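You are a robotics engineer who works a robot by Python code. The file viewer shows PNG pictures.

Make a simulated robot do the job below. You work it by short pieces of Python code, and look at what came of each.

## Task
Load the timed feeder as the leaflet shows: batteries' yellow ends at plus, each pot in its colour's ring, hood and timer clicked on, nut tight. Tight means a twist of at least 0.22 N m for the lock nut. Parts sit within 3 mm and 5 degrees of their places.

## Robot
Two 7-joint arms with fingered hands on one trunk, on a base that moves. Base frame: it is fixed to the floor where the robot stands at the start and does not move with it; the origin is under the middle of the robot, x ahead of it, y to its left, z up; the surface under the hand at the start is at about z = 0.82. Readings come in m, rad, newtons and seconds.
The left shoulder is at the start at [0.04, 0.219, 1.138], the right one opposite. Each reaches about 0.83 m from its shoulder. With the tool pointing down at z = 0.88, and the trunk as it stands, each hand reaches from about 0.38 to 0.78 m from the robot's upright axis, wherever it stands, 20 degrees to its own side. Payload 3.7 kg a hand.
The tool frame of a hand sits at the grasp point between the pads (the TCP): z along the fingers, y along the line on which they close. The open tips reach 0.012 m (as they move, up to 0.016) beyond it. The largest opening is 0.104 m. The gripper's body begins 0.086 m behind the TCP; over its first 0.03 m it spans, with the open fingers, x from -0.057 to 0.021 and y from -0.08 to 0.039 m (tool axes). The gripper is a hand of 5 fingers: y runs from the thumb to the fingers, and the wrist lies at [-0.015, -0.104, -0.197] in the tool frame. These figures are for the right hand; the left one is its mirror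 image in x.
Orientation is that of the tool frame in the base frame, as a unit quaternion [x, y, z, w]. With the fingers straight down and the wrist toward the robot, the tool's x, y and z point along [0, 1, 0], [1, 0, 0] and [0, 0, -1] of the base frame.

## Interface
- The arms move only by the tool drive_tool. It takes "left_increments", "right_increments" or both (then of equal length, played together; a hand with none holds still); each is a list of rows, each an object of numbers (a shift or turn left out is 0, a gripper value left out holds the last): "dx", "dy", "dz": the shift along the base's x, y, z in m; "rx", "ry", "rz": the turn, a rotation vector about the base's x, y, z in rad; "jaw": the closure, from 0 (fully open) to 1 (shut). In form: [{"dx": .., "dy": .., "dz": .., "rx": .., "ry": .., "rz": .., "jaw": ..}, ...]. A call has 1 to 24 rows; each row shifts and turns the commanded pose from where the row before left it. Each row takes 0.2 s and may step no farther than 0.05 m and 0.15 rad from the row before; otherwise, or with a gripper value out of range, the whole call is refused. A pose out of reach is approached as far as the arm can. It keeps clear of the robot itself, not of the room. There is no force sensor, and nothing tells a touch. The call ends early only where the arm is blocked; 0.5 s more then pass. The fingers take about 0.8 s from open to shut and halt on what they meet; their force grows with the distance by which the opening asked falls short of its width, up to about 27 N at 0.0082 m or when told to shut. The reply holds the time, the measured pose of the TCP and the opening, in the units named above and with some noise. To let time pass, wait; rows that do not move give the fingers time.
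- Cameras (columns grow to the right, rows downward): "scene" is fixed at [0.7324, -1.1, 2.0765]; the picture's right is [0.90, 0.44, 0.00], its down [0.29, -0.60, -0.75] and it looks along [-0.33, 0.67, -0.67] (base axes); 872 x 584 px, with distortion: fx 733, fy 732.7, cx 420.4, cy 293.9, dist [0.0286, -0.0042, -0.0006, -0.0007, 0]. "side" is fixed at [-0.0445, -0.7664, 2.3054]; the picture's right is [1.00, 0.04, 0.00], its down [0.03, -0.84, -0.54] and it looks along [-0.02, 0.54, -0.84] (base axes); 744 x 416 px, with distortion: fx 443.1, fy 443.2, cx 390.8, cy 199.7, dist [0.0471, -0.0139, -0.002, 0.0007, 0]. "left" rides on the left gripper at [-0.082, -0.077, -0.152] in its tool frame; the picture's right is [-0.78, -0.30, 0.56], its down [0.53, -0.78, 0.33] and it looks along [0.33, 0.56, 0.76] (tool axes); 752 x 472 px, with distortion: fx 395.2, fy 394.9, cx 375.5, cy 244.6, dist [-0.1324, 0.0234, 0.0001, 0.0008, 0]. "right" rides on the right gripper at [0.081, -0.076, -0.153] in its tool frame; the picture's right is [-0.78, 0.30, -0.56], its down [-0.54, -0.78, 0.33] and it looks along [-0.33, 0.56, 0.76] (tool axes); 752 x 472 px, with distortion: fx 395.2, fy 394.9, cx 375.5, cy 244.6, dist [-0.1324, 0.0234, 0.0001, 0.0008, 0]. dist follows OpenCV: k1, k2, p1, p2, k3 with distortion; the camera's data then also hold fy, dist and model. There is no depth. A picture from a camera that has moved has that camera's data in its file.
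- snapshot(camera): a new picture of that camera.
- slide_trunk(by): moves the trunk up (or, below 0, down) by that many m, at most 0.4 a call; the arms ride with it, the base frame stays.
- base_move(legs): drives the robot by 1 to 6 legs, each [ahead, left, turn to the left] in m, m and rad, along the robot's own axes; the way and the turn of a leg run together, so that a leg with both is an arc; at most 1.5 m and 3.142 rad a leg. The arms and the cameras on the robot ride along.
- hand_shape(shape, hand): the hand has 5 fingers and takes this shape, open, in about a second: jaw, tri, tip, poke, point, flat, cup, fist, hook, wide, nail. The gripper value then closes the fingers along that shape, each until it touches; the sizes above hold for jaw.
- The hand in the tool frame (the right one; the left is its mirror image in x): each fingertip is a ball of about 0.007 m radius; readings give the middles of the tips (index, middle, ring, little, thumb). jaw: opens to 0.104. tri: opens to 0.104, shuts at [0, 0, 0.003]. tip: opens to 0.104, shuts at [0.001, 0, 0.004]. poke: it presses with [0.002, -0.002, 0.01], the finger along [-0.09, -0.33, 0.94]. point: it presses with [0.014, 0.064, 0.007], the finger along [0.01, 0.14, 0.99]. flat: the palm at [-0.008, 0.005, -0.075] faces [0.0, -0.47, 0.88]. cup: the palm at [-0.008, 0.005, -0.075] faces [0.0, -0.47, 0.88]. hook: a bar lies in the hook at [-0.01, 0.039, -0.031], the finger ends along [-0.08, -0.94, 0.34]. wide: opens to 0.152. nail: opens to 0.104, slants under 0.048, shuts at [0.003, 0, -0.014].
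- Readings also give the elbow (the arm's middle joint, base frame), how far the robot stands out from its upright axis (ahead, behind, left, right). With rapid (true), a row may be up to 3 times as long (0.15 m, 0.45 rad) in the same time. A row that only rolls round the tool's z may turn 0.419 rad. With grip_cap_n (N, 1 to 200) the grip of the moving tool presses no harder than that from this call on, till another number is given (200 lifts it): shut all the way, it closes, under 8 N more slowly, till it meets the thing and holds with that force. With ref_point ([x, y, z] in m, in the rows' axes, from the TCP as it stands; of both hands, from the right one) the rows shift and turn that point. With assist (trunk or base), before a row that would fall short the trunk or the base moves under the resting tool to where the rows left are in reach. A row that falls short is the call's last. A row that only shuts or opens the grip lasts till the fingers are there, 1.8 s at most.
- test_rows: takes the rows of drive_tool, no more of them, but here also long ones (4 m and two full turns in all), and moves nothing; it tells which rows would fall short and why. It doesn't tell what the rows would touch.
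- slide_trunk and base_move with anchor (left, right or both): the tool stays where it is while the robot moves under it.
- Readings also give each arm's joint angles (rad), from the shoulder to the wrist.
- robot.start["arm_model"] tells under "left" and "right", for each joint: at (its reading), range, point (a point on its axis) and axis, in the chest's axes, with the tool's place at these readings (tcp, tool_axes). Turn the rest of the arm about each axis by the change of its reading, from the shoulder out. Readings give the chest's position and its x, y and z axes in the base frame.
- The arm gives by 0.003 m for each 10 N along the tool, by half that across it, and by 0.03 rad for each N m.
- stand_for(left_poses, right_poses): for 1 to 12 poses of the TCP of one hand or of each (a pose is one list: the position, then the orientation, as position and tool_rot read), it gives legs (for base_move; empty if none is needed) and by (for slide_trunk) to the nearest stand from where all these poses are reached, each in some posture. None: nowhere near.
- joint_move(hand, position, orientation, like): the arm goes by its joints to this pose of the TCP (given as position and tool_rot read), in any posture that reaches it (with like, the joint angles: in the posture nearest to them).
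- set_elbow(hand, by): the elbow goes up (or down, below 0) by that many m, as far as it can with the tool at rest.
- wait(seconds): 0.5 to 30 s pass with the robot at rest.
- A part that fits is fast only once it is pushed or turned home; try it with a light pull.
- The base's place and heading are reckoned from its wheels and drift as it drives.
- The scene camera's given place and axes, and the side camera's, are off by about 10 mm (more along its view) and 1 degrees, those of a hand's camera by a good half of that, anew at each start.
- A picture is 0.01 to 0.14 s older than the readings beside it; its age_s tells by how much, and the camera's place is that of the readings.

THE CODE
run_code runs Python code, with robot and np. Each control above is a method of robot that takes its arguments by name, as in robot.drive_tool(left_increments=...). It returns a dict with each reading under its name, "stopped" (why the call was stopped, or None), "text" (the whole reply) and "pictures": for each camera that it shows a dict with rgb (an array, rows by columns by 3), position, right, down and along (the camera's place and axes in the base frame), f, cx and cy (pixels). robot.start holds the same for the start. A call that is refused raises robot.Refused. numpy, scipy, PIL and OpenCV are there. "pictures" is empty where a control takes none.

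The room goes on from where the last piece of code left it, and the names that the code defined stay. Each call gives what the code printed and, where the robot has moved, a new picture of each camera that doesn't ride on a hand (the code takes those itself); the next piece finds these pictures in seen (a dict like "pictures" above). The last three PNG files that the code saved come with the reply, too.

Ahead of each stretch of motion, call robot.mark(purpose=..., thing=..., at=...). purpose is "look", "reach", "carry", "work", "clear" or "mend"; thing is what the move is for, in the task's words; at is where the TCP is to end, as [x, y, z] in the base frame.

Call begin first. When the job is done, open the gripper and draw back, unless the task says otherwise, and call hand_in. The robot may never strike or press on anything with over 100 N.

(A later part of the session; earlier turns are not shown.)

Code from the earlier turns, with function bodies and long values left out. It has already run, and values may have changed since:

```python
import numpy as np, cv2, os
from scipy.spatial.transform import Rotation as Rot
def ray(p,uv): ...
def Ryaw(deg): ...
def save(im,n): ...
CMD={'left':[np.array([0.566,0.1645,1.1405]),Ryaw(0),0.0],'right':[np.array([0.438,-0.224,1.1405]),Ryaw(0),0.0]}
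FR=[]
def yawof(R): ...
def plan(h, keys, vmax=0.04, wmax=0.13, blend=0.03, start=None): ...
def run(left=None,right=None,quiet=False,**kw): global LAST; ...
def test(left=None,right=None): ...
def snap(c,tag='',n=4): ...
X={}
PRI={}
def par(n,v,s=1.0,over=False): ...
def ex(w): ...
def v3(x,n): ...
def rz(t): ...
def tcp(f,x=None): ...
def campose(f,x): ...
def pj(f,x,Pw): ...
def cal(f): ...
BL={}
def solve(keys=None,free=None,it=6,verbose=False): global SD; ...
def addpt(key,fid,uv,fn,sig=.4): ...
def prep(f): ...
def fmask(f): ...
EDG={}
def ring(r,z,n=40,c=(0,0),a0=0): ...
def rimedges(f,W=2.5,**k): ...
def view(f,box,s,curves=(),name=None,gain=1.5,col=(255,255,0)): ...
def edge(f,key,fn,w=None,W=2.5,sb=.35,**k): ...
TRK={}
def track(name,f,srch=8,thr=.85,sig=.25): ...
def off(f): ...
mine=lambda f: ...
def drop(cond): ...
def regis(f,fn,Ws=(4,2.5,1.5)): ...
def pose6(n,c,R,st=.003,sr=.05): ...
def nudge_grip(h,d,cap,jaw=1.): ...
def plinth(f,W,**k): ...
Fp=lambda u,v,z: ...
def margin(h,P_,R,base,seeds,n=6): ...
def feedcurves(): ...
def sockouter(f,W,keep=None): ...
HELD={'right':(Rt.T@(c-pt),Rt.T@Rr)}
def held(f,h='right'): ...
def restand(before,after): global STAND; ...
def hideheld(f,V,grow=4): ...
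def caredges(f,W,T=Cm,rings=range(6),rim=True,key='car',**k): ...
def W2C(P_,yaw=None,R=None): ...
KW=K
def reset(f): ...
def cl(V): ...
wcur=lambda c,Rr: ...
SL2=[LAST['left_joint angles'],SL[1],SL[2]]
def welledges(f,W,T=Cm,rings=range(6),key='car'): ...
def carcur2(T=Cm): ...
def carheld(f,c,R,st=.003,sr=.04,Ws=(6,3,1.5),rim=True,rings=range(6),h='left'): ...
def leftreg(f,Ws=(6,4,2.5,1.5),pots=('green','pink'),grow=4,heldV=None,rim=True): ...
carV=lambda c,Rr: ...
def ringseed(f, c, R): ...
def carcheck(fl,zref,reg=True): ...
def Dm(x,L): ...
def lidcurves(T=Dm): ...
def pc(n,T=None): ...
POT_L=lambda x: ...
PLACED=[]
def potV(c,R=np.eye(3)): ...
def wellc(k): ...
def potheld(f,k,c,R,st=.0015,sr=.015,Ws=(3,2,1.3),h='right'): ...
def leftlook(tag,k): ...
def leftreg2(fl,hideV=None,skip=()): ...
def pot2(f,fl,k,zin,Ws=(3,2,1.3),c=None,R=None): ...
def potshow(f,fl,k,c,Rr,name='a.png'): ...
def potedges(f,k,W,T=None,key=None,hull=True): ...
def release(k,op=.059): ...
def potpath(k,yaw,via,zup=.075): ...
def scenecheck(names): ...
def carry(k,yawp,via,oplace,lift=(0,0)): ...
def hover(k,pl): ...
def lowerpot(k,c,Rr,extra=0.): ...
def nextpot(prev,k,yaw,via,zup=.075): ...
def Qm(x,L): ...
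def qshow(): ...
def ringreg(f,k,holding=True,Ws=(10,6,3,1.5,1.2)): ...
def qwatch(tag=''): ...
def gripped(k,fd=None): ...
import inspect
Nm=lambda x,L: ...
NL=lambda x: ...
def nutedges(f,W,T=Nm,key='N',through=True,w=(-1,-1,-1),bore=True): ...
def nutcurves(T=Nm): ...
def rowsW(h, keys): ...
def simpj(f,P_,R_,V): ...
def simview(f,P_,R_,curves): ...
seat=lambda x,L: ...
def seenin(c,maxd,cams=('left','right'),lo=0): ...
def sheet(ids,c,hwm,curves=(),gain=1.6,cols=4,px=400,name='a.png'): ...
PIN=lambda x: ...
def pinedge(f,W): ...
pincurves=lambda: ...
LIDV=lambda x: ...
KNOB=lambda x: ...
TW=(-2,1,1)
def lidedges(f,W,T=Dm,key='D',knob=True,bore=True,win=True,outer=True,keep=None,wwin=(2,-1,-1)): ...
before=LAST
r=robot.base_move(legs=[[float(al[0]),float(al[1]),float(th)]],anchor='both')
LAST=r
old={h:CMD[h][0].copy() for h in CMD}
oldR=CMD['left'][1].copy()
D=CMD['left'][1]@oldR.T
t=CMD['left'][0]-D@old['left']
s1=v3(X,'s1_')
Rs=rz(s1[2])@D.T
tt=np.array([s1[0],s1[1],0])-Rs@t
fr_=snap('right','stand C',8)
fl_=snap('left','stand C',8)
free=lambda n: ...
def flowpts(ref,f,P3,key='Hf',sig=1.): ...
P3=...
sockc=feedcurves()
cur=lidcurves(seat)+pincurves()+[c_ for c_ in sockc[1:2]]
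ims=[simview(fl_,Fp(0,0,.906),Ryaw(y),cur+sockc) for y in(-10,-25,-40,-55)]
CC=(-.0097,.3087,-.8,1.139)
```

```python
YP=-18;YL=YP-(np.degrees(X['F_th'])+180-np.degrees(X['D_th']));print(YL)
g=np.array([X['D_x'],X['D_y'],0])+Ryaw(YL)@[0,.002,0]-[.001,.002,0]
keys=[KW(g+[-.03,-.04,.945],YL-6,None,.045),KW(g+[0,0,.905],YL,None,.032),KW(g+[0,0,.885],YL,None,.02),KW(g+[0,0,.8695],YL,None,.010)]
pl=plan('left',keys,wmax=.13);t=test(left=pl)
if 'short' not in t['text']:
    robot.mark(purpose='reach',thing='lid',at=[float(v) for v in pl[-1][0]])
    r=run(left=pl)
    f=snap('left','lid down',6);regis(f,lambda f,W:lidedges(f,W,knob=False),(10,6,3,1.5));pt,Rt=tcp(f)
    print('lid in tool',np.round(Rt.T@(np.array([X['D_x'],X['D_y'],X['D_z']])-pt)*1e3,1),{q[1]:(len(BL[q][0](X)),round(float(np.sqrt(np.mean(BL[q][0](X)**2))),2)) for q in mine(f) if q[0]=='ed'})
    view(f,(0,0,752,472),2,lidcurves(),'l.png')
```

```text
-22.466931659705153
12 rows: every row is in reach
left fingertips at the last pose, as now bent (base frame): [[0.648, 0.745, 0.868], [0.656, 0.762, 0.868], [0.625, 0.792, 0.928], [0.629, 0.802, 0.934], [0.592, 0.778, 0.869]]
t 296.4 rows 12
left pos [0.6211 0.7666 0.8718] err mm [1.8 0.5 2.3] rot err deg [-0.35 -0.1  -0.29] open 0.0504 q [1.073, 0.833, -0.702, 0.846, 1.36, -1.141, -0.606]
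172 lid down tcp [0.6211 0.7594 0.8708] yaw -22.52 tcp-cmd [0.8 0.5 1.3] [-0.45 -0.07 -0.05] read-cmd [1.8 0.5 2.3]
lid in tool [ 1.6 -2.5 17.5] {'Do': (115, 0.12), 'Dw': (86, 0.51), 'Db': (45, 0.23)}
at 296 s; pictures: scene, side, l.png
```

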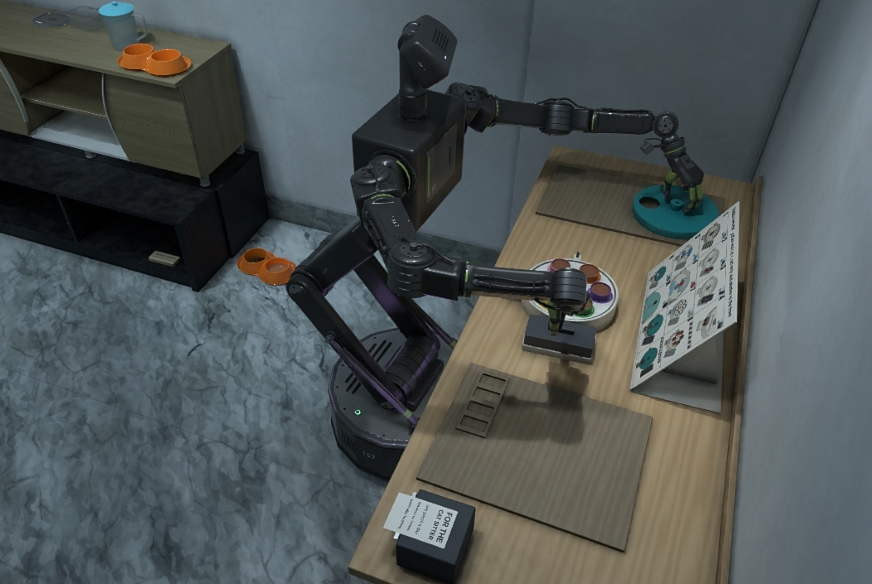

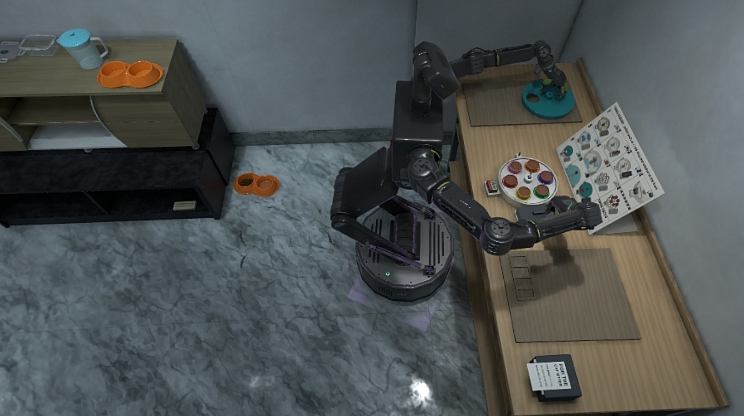

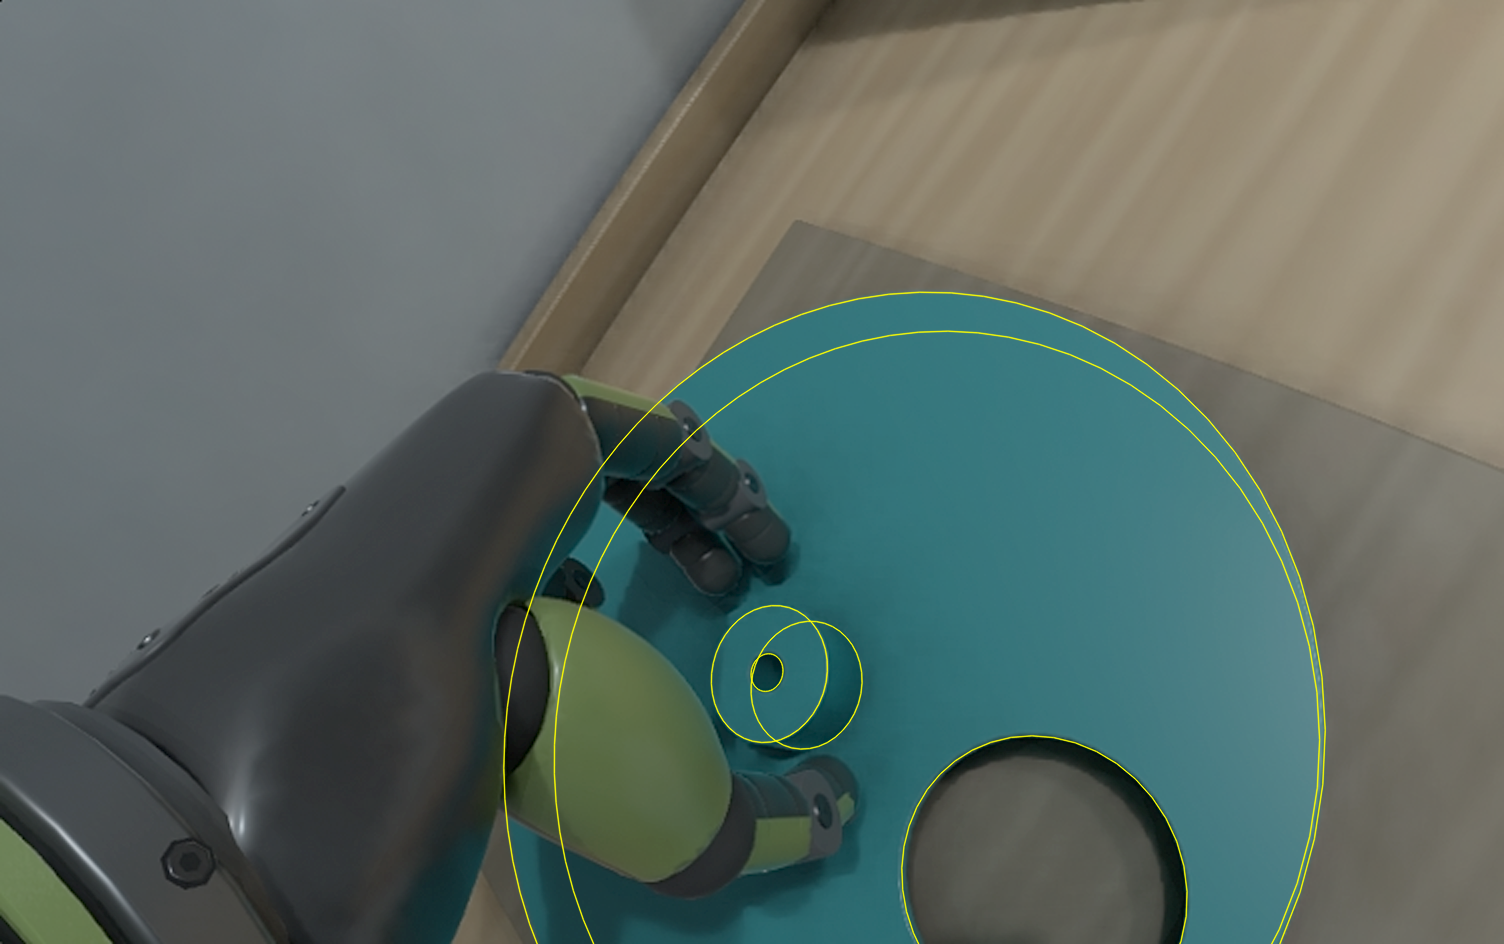

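```python
par('D_wt',.003,.002,True)
def winpts(f,T):
    R_,C_=campose(f,X);L=ring(X['D_wr'],0,64,(X['D_wc'],0));P_=T(X,L);c_=T(X,[X['D_wc'],0,0])[0]
    far=((c_-P_)*(C_-P_)).sum(1)>0
    def fn(x):
        L=ring(x['D_wr'],0,64,(x['D_wc'],0));L[far,2]=-x['D_wt'];return T(x,L)
    return fn
def lidedges(f,W,T=Dm,key='D',bore=True,win=True,outer=True,keep=None,knob=False):
    if outer: edge(f,key+'o',lambda x:T(x,LIDV(x)),TW,W,hull=True,step=5,sig=.4,minG=5,keep=keep)
    if win: edge(f,key+'w',winpts(f,T),(2,-1,-1),min(W,6),closed=True,step=3,minG=4,sb=.3,sig=.4)
    if bore: edge(f,key+'b',lambda x:T(x,ring(x['D_br'],x['D_hz'],20)),(0,-1,-1),min(W,2.5),closed=True,step=1.2,minG=4,sb=.2)
    if knob: edge(f,key+'k',lambda x:T(x,ring(x['D_hr'],x['D_hz'],32)),None,min(W,2),closed=True,step=2,minG=3,sb=.3)
lids=[79,105,107,108,109,167,170,63,74,172]
for W in (2.5,1.5):
    for i in lids: lidedges(FR[i],W,bore=i not in(167,170,63,74),knob=i not in(167,170,63,74),win=i not in(167,170,63,74))
    solve([k for i in lids for k in mine(FR[i]) if str(k[1]) in('Do','Dw','Db','Dk')],lambda n:n.startswith('D_') or n.startswith('f172_') or n.startswith('f109_t') or n.startswith('f108_t') or n.startswith('f107_t'),5)
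print({k:(round(X[k]*1e3,2),round(SD[k]*1e3,2)) for k in X if k.startswith('D_')},np.degrees(X['D_th']))
off(f);pt,Rt=tcp(f)
print('lid in tool',np.round(Rt.T@(np.array([X['D_x'],X['D_y'],X['D_z']])-pt)*1e3,1),{q[1]:(len(BL[q][0](X)),round(float(np.sqrt(np.mean(BL[q][0](X)**2))),2)) for q in mine(f) if q[0]=='ed'})
view(f,(330,280,620,472),5,lidcurves()[2:],'l.png',gain=1.3)
```

```text
{'D_x': (np.float64(619.69), np.float64(0.09)), 'D_y': (np.float64(762.05), np.float64(0.06)), 'D_z': (np.float64(852.87), np.float64(0.1)), 'D_R': (np.float64(115.51), np.float64(0.13)), 'D_th': (np.float64(3228.97), np.float64(0.88)), 'D_wc': (np.float64(71.34), np.float64(0.1)), 'D_wr': (np.float64(30.14), np.float64(0.09)), 'D_hr': (np.float64(16.69), np.float64(0.11)), 'D_hz': (np.float64(18.22), np.float64(0.1)), 'D_t': (np.float64(22.65), np.float64(0.13)), 'D_br': (np.float64(4.78), np.float64(0.08)), 'D_wt': (np.float64(3.54), np.float64(0.13))} 185.0060878713516
172 lid down tcp [0.6214 0.7597 0.8706] yaw -22.68 tcp-cmd [1.1 0.8 1.1] [-0.35  0.03 -0.22] read-cmd [1.8 0.5 2.3]
lid in tool [ 1.6 -2.5 17.7] {'Do': (115, 0.11), 'Dw': (94, 0.34), 'Db': (47, 0.13), 'Dk': (87, 0.18)}
at 296 s; pictures: l.png
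```

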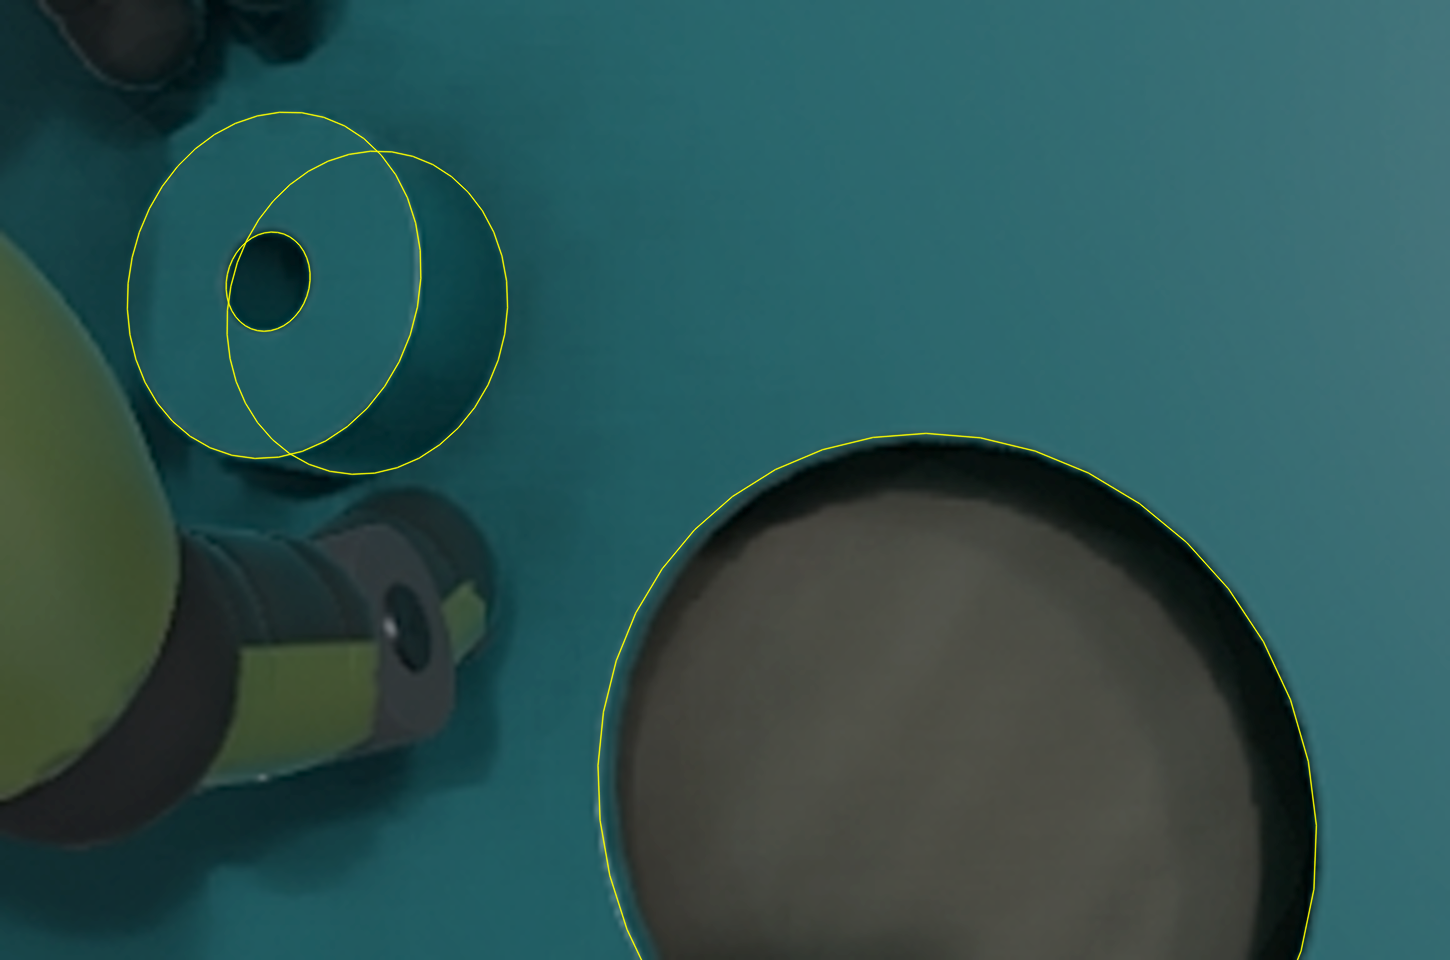

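```python
d=np.array([X['D_x'],X['D_y'],X['D_z']])-(pt+Rt@[0,-.002,.0150]);print(d)
robot.mark(purpose='reach',thing='lid',at=[float(v) for v in CMD['left'][0]+d])
nudge_grip('left',d,25)
def lidheld(fs,c,R,st=.003,sr=.04,Ws=(6,3,1.5),h='left',zsd=None,opts={}):
    f=fs[0];n=f"Hd{f['id']}";T=pose6(n,c,R,st,sr)
    if zsd: PRI[n+'_p2']=(c[2],zsd)
    for W in Ws:
        for g in fs: lidedges(g,W,T,n,**({} if g['cam']=='left' else dict(bore=False)),**opts.get(g['cam'],{}))
        ks=[k for g in fs for k in mine(g) if str(k[1]).startswith(n)];solve(ks,lambda m:m.startswith(n+'_'),4)
    cc=v3(X,n+'_p');RR=ex(v3(X,n+'_r'))@R;pt,Rt=tcp(f)
    if h: HELD[h]=(Rt.T@(cc-pt),Rt.T@RR)
    print('lid',cc,'tilt',np.round(np.degrees(RR[:2,2]),2),'dir',round(np.degrees(np.arctan2(RR[1,0],RR[0,0]))%360,2),'in tool',np.round(Rt.T@(cc-pt)*1e3,1),'sd',np.round([SD[f'{n}_p{i}']*1e3 for i in range(3)],2),np.round([np.degrees(SD[f'{n}_r{i}']) for i in range(3)],2),{k[1][len(n):]+str(k[2]):(len(BL[k][0](X)),round(float(np.sqrt(np.mean(BL[k][0](X)**2))),2)) for k in ks})
    return cc,RR
f=snap('left','lid gripped',6);prep(f);off(f)
c,Rr=lidheld([f],np.array([X['D_x'],X['D_y'],X['D_z']]),rz(X['D_th']))
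view(f,(0,0,752,472),2,lidcurves(lambda x,L:np.atleast_2d(L)@Rr.T+c),'l.png')
```

```text
[ 0.0002  0.0016 -0.0027]
t 298.8 rows 3
left pos [0.6219 0.7682 0.8681] err mm [2.4 0.4 1.3] rot err deg [-0.25 -0.03 -0.13] open 0.0265 q [1.075, 0.827, -0.702, 0.829, 1.361, -1.138, -0.62]
tips [[-0.0083, 0.0163, 0.0031], [0.0092, 0.0171, 0.0037], [0.0002, -0.0258, 0.0029]]
173 lid gripped tcp [0.6225 0.7616 0.8673] yaw -22.54 tcp-cmd [2.1 1.  0.5] [-0.26  0.07 -0.07] read-cmd [2.4 0.4 1.3]
lid [0.619  0.7635 0.8524] tilt [ 0.02 -0.13] dir 185.13 in tool [ 0.5 -4.  14.9] sd [0.04 0.05 0.12] [0.08 0.06 0.05] {'o173': (116, 0.11), 'w173': (94, 0.33), 'b173': (49, 0.15)}
at 299 s; pictures: scene, side, l.png
```

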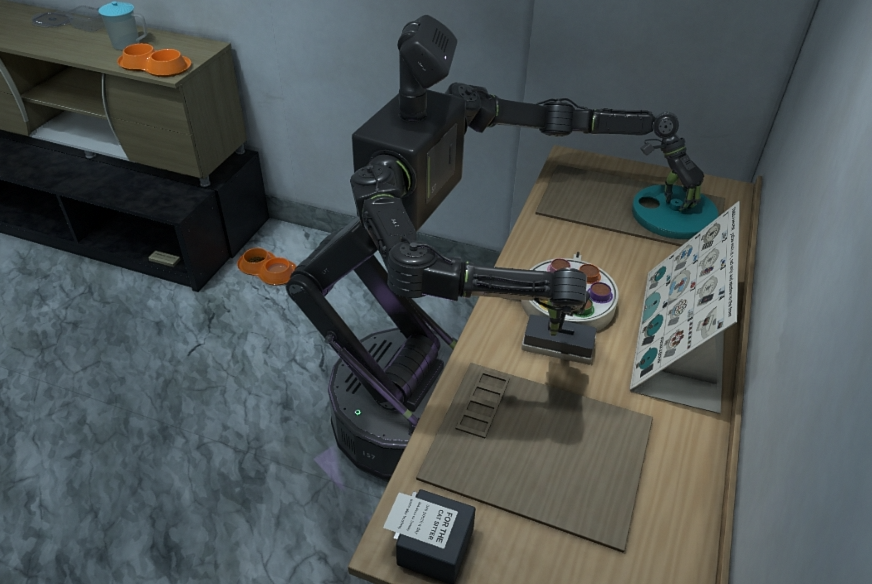

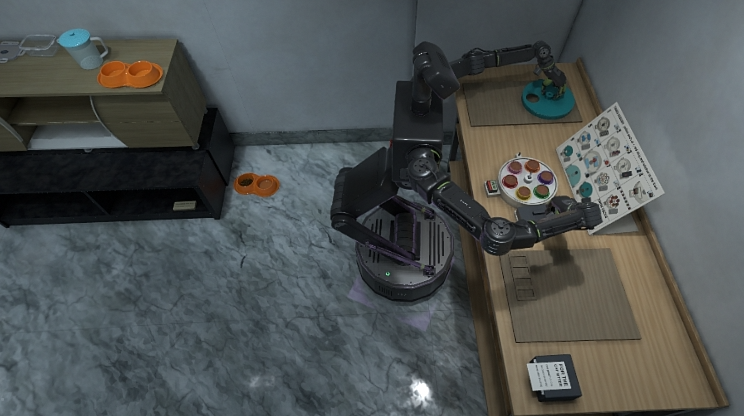

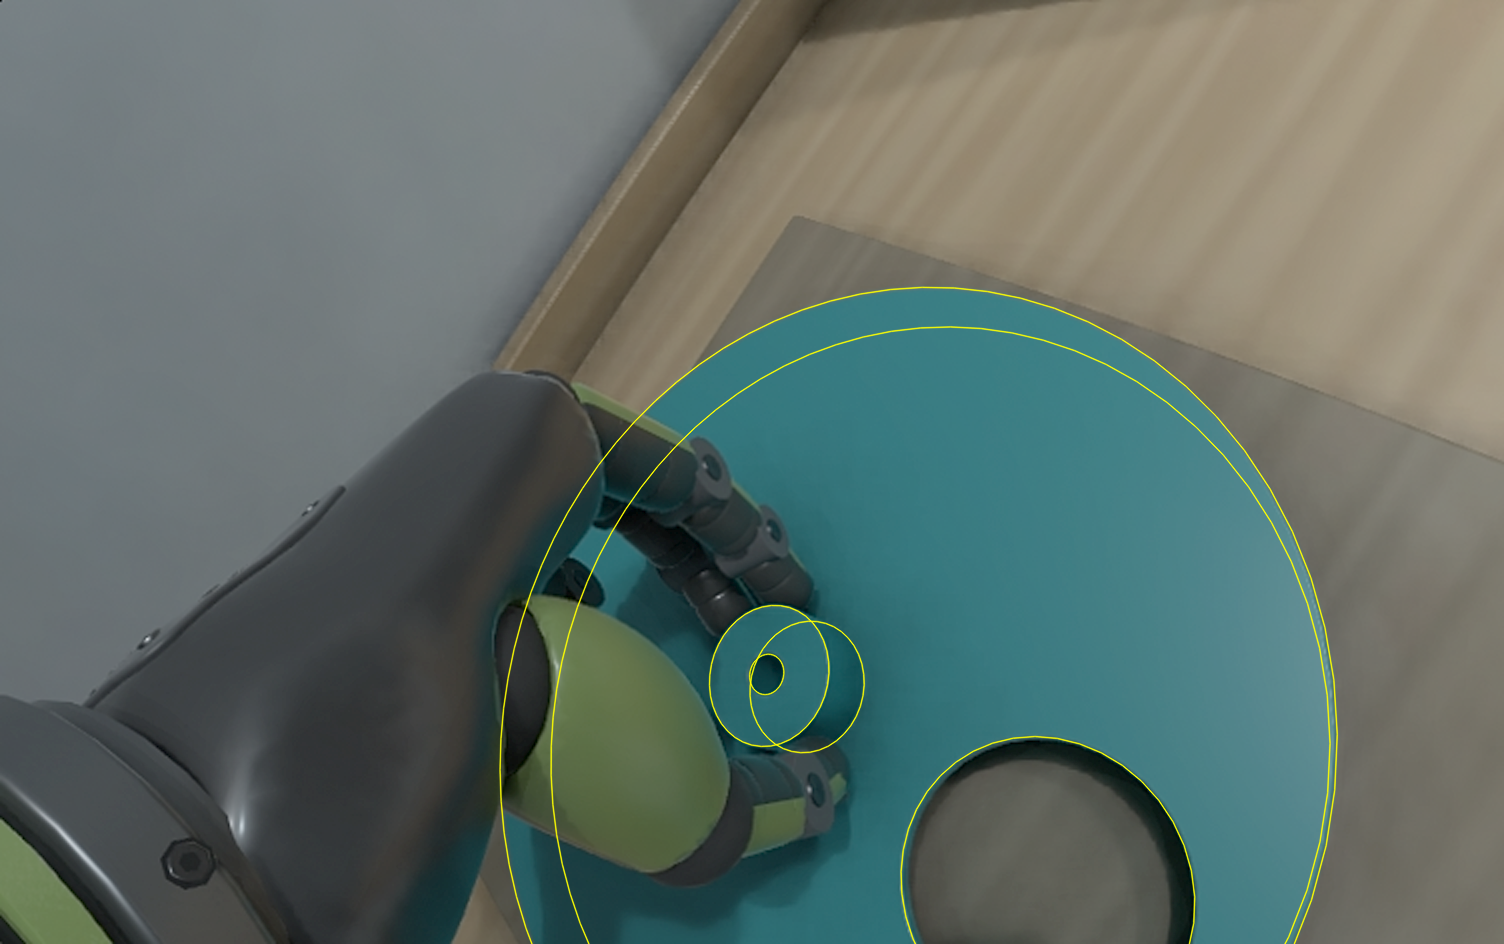

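```python
Rseat=rz(X['F_th']+np.pi)
def lidcmd(top,o=(0,0,0),Rl=None):
    Rt_=(Rseat if Rl is None else Rl)@HELD['left'][1].T
    return W2C(np.array(top)-Rt_@HELD['left'][0]-np.array(o),R=Rt_)
p=np.array(CMD['left'][0])
ZT=.965
Yh=yawof(Rseat@HELD['left'][1].T);print(Yh)
keys=[(p+[0,0,.012],None,None,.008),(p+[-.012,-.008,.05],None,None,.022),KW((0.555,0.68,ZT+.005),Yh-2,None,.034),KW((0.50,0.56,ZT+.015),Yh,None,.036)]
pl=plan('left',keys,wmax=.1);t=test(left=pl)
if 'short' not in t['text']:
    robot.mark(purpose='carry',thing='lid',at=[float(v) for v in W2C(Fp(0,0,.906))[0]] if False else [float(v) for v in W2C(Fp(0,0,.906),0)[0]])
    r=run(left=pl)
    f=snap('left','lid carried',6);prep(f);off(f);c,Rr=held(f,'left')
    c,Rr=lidheld([f],c,Rr,Ws=(12,6,3,1.5))
    view(f,(0,0,752,472),2,lidcurves(lambda x,L:np.atleast_2d(L)@Rr.T+c),'l.png')
    g=snap('right','lid coming',6);view(g,(200,0,620,260),3,lidcurves(lambda x,L:np.atleast_2d(L)@Rr.T+c),'r.png')
```

```text
-17.94214769832346
12 rows: every row is in reach
left fingertips at the last pose, as now bent (base frame): [[0.515, 0.553, 0.979], [0.522, 0.57, 0.979], [0.504, 0.592, 1.039], [0.506, 0.603, 1.046], [0.478, 0.575, 0.98]]
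t 301.8 rows 12
left pos [0.503  0.5664 0.9851] err mm [ 3.3 -0.5  5.1] rot err deg [ 0.04 -0.25 -0.21] open 0.0228 q [1.075, 1.007, -0.784, 1.936, 1.145, -1.407, 0.454]
174 lid carried tcp [0.5033 0.5608 0.9844] yaw -18.14 tcp-cmd [3.3 0.8 4.4] [ 0.05 -0.13 -0.2 ] read-cmd [ 3.3 -0.5  5.1]
lid [0.5011 0.5618 0.9698] tilt [0.99 0.31] dir 191.2 in tool [ 0.3 -2.4 14.6] sd [0.03 0.05 0.12] [0.08 0.05 0.05] {'o174': (117, 0.12), 'w174': (99, 0.33), 'b174': (48, 0.14)}
at 302 s; pictures: scene, side, l.png, r.png
```

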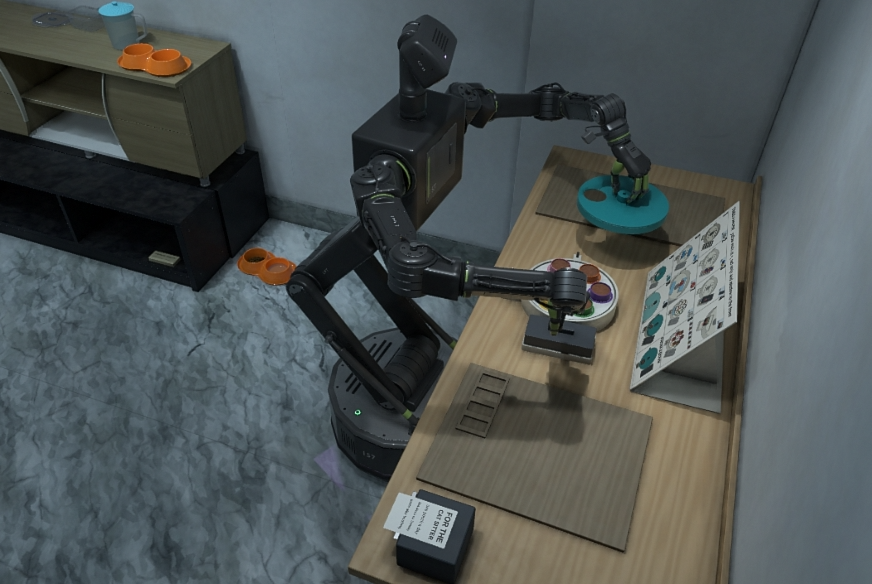

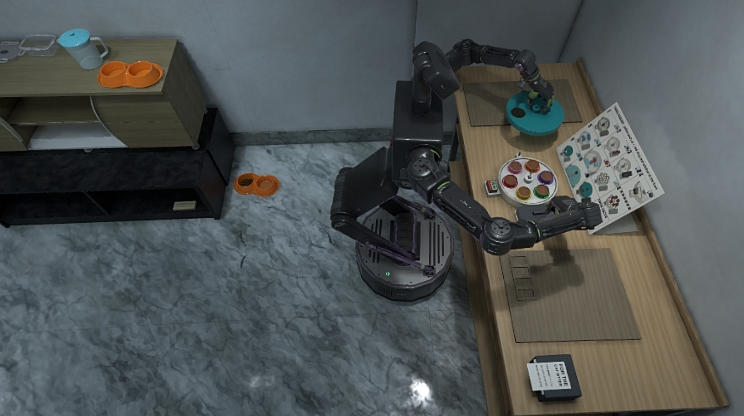

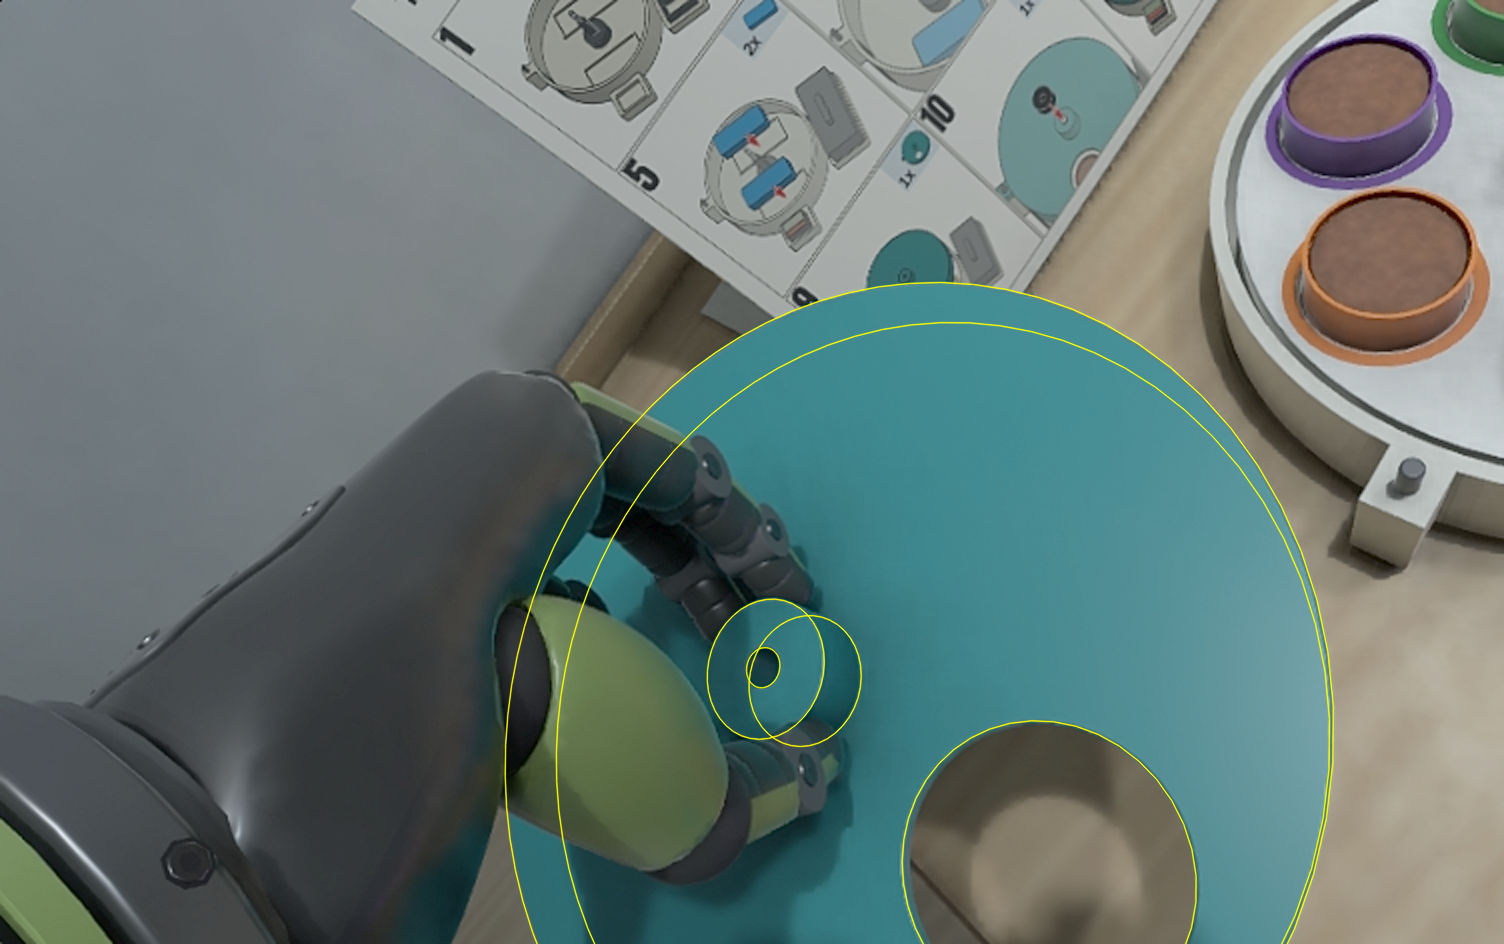

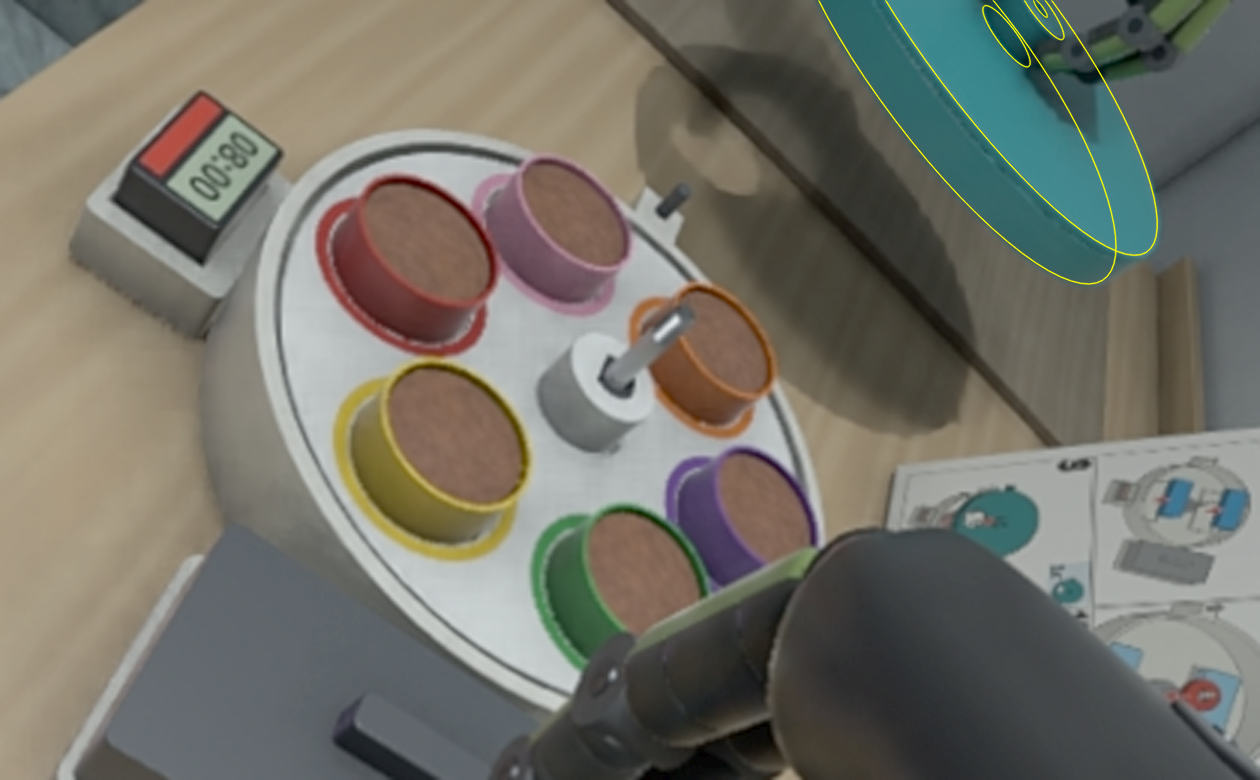

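```python
pn,Rn=lidcmd(Fp(0,0,.934),(.0015,.0015,.003))
keys=[(pn+[.008,.10,.036],Rn,None,.036),(pn+[0,0,.03],Rn,None,.028),(pn,Rn,None,.010)]
pl=plan('left',keys,wmax=.1);t=test(left=pl)
for p_,R_,j_ in pl: print(np.round(p_,3))
def rightreg(g,c,Rr,Ws=(3,1.5,1.2)):
    # the right camera on what the lid leaves in view
    g.pop('mask',None);m0=fmask(g).copy();hideheld(g,LIDV(X)@Rr.T+c,5)
    for q in PLACED: hideheld(g,potV(wellc(q)),3)
    ks=lambda:[q for q in mine(g) if not str(q[1]).startswith('Hd')]
    for W in Ws: rimedges(g,W);sockouter(g,W);plinth(g,W) if False else None;solve(ks(),lambda n:n.startswith(f"f{g['id']}_"),4)
    g['mask']=m0;off(g);print({q[1]:(len(BL[q][0](X)),round(float(np.sqrt(np.mean(BL[q][0](X)**2))),2)) for q in ks() if q[0]=='ed'})
if 'short' not in t['text']:
    r=run(left=pl)
    f=snap('left','lid hover',6);g=snap('right','lid hover',6);prep(f);prep(g);off(f);c,Rr=held(f,'left')
    c,Rr=lidheld([f],c,Rr,Ws=(12,6,3,1.5))
    LT=lambda c,Rr:(lambda x,L:np.atleast_2d(L)@Rr.T+c)
    view(f,(0,0,752,472),2,lidcurves(LT(c,Rr))+[feedcurves()[0]],'l.png')
    view(g,(200,0,620,300),3,lidcurves(LT(c,Rr))+[feedcurves()[0]],'r.png')
```

```text
14 rows: every row is in reach
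left fingertips at the last pose, as now bent (base frame): [[0.481, 0.271, 0.945], [0.488, 0.289, 0.945], [0.472, 0.309, 1.015], [0.474, 0.321, 1.02], [0.447, 0.293, 0.946]]
[0.498 0.556 0.98 ]
[0.494 0.527 0.98 ]
[0.489 0.493 0.981]
[0.485 0.459 0.981]
[0.48  0.426 0.981]
[0.476 0.393 0.981]
[0.473 0.364 0.98 ]
[0.471 0.338 0.979]
[0.469 0.312 0.977]
[0.467 0.291 0.974]
[0.466 0.285 0.966]
[0.466 0.285 0.957]
[0.466 0.285 0.949]
[0.466 0.285 0.946]
t 305.5 rows 14
left pos [0.4679 0.2844 0.9475] err mm [ 1.5 -0.8  1.8] rot err deg [-0.18  0.12 -0.19] open 0.0221 q [1.192, 0.284, -1.127, 1.901, 0.703, -1.66, 0.988]
176 lid hover tcp [0.4679 0.2789 0.9472] yaw -19.69 tcp-cmd [1.9 0.4 1.5] [-0.2   0.14 -0.08] read-cmd [ 1.5 -0.8  1.8]
lid [0.4659 0.2804 0.9323] tilt [0.14 0.45] dir 188.56 in tool [ 0.6 -2.6 14.8] sd [0.04 0.05 0.12] [0.08 0.06 0.05] {'o176': (116, 0.12), 'w176': (97, 0.53), 'b176': (48, 0.09)}
at 306 s; pictures: scene, side, l.png, r.png
```

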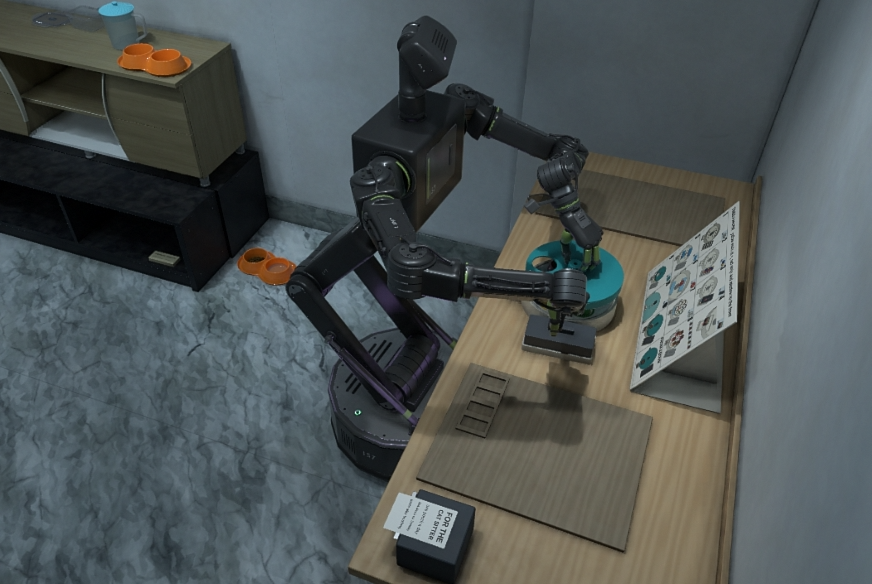

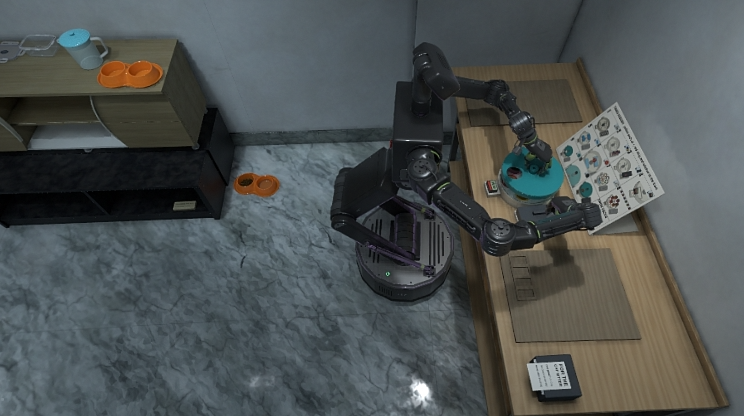

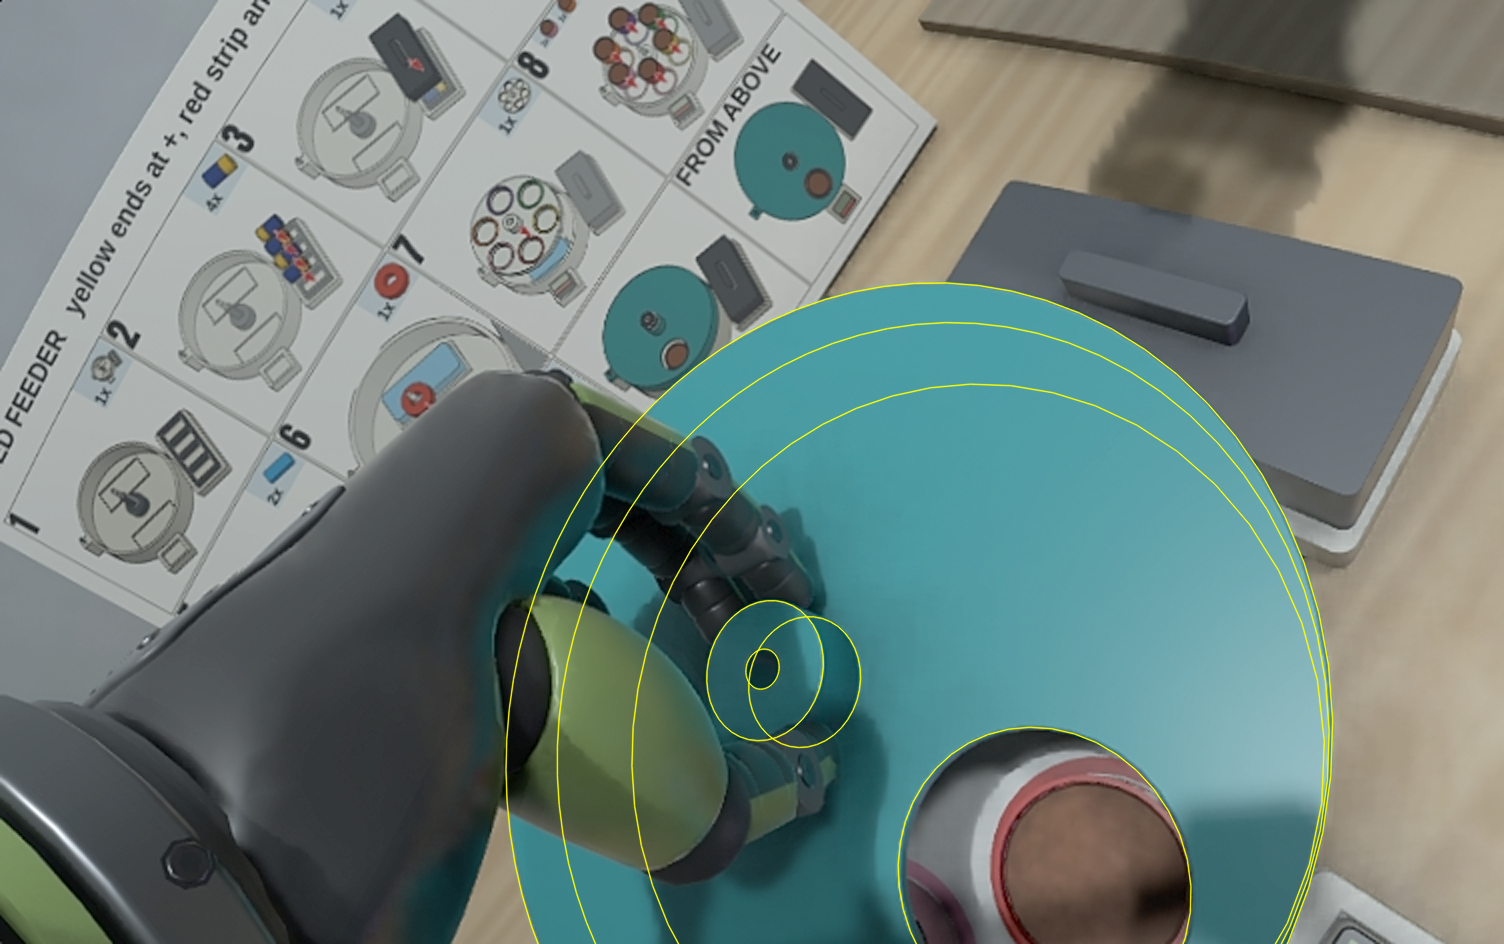

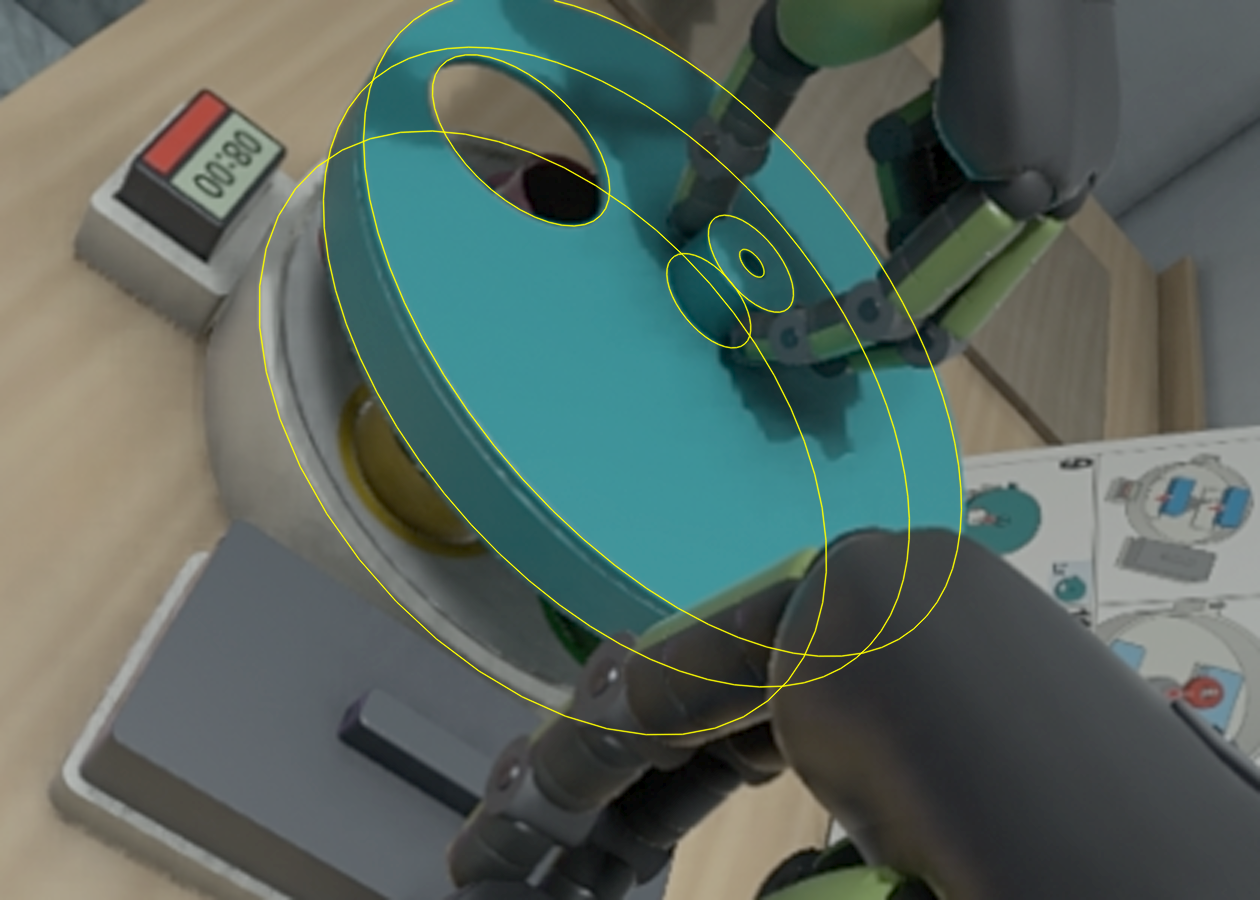

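```python
def gray(f): return cv2.cvtColor(np.clip(f['rgb'],0,255).astype(np.uint8),cv2.COLOR_RGB2GRAY)
def samepose(ref,f,polys,z=.86,sig=.5):
    prep(f);m=np.zeros(ref['rgb'].shape[:2],np.uint8)
    for p_ in polys: cv2.fillPoly(m,[np.array(p_,np.int32)],1)
    nrm=lambda g:np.clip((g.astype(np.float32)-cv2.GaussianBlur(g.astype(np.float32),(0,0),4))/(cv2.GaussianBlur(g.astype(np.float32),(0,0),4)+10)*250+128,0,255).astype(np.uint8)
    g0,g1=nrm(gray(ref)),nrm(gray(f));u0=cv2.goodFeaturesToTrack(gray(ref),40,.02,8,mask=m)
    u1,st,er=cv2.calcOpticalFlowPyrLK(g0,g1,u0,None,winSize=(13,13),maxLevel=1);u0=u0[:,0];u1=u1[:,0];d=u1-u0;ok=(st.ravel()>0)&(np.linalg.norm(d-np.median(d,0),axis=1)<1.)
    g=cal(ref);ry=ray(g,u0[ok]);t=np.clip((z-g['position'][2])/ry[:,2],.1,.5);P3=g['position']+ry*t[:,None];u=u1[ok]
    BL[('pt','Hsame',f['id'])]=(lambda x:(pj(f,x,P3)-u).ravel(),sig)
    for i in range(3):
        pass
    solve([('pt','Hsame',f['id'])],lambda n:n.startswith(f"f{f['id']}_"),4);print('same pose',ok.sum(),'of',len(ok),'flow',np.round(np.median(d,0),2),'rms',np.round(np.sqrt(np.mean(BL[('pt','Hsame',f['id'])][0](X)**2)),2));off(f)
RP=[[(215,25),(300,25),(285,110),(215,110)],[(205,180),(280,170),(340,240),(330,300),(205,290)],[(530,145),(745,130),(745,290),(640,260)],[(0,280),(140,370),(60,470),(0,470)]]
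samepose(FR[170],g,RP)
print([k for k in X if k.startswith('Hood') or k.startswith('hood') or k.startswith('H_')],list(TRK))
```

```text
same pose 40 of 40 flow [ 0.02 -1.13] rms 0.07
177 lid hover tcp [0.4937 0.047  0.9639] yaw 98.62 tcp-cmd [ 0.3 -2.7  1.9] [ 0.16  0.45 -0.38] read-cmd [-0.4 -2.1  3.8]
['hood_x', 'hood_y', 'hood_th', 'hood_l', 'hood_w', 'hood_h'] ['L0', 'L1', 'L2', 'L3', 'L4', 'L5', 'L8', 'L10', 'L11', 'L12', 'L14', 'L15', 'L19', 'L20', 'L22', 'L25', 'L28', 'L30', 'L32', 'L33', 'L34', 'L35', 'L38', 'L40', 'L42', 'L43', 'L44', 'L48', 'L54', 'L57', 'L60', 'L61']
at 306 s; pictures: none, as the robot has not moved
```

```python
def leftlid(f,c,Rr,Ws=(3,1.5,1.2)):
    fr=lambda n:n.startswith(f"f{f['id']}_");ks=lambda:[q for q in mine(f) if not str(q[1]).startswith('Hd')]
    nt=sum(track(k,f,8,.8) for k in TRK)
    if nt: solve(ks(),fr,4)
    f.pop('mask',None);m0=fmask(f).copy()
    for W in Ws:
        c,Rr=held(f,'left');f['mask']=m0.copy();hideheld(f,LIDV(X)@Rr.T+c,4)
        plinth(f,W);sockouter(f,W);solve(ks(),fr,4)
    f['mask']=m0;off(f);print(nt,{q[1]:(len(BL[q][0](X)),round(float(np.sqrt(np.mean(BL[q][0](X)**2))),2)) for q in ks()})
leftlid(f,c,Rr)
c,Rr=held(f,'left');print('left only',np.round((c-Fp(0,0,c[2]))@rz(X['F_th'])*1e3,2),c[2])
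c2,R2=lidheld([g],c,Rr,Ws=(3,1.5),h=None);print('right only',np.round((c2-Fp(0,0,c[2]))@rz(X['F_th'])*1e3,2))
def lidboth(f,g,Ws=(3,1.5)):
    c,Rr=held(f,'left');n=f"Hd{f['id']}";T=pose6(n,c,Rr,.003,.04)
    drop(lambda k:k[2] in(f['id'],g['id']) and str(k[1]).startswith('Hd'))
    for W in Ws:
        lidedges(f,W,T,n);lidedges(g,W,T,n)
        solve(mine(f)+mine(g),lambda m:m.startswith(n+'_') or m.startswith(f"f{f['id']}_") or m.startswith(f"f{g['id']}_"),4)
    cc=v3(X,n+'_p');RR=ex(v3(X,n+'_r'))@Rr;pt,Rt=tcp(f);HELD['left']=(Rt.T@(cc-pt),Rt.T@RR)
    hole=cc+RR@[0,-X['I_v'],-X['D_t']]
    print('lid - seat (u,v,z)',np.round((cc-Fp(0,0,X['F_zr']+X['D_t']))@rz(X['F_th'])*1e3,1),'tilt',np.round(np.degrees(RR[:2,2]),2),'turn',round(np.degrees(Rot.from_matrix(RR@Rseat.T).as_rotvec()[2]),2),'tab hole - pin top',np.round((hole-Fp(X['I_u'],X['I_v'],X['I_z']))@rz(X['F_th'])*1e3,1),'in tool',np.round(HELD['left'][0]*1e3,1),'sd',np.round([SD[f'{n}_p{i}']*1e3 for i in range(3)],2))
    print({q[1][-1]+str(q[2]):(len(BL[q][0](X)),round(float(np.sqrt(np.mean(BL[q][0](X)**2))),2)) for q in mine(f)+mine(g) if str(q[1]).startswith(n)})
    return cc,RR
c,Rr=lidboth(f,g)
view(f,(330,60,752,472),3,lidcurves(LT(c,Rr))+[cl(ring(X['pot_r'],X['pot_h'])+wellc('red'))]+feedcurves()[1:2],'l.png')
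view(g,(200,0,560,260),4,lidcurves(LT(c,Rr))+[feedcurves()[0]],'r.png')
```

```text
176 lid hover tcp [0.4686 0.2771 0.9486] yaw -19.57 tcp-cmd [ 2.6 -1.4  2.9] [-0.27  0.09  0.04] read-cmd [ 1.5 -0.8  1.8]
12 {'L0': (2, 0.2), 'L4': (2, 0.05), 'L10': (2, 0.06), 'L12': (2, 0.05), 'L20': (2, 1.06), 'L28': (2, 0.05), 'L33': (2, 0.05), 'L34': (2, 0.07), 'L40': (2, 0.04), 'L42': (2, 0.02), 'L43': (2, 0.02), 'L57': (2, 0.04), 'plinth': (36, 0.21), 'socko': (25, 0.08)}
left only [ 0.63 -2.75  0.  ] 0.9337280491018568
lid [0.4666 0.2771 0.9327] tilt [-0.26  0.1 ] dir 187.69 in tool [ -7.9 231.5  32.1] sd [0.09 0.73 0.51] [0.09 0.07 0.18] {'o177': (79, 0.22), 'w177': (54, 0.45)}
right only [ 0.36 -4.1  -1.  ]
lid - seat (u,v,z) [ 0.9 -3.  41.5] tilt [-0.07  0.49] turn -1.16 tab hole - pin top [ 3.4 -3.2 24.8] in tool [ 0.6 -2.5 15. ] sd [0.12 0.12 0.15]
{'o176': (117, 0.12), 'w176': (96, 0.54), 'b176': (48, 0.22), 'o177': (83, 0.32), 'w177': (52, 0.57), 'b177': (22, 0.21)}
at 306 s; pictures: l.png, r.png
```

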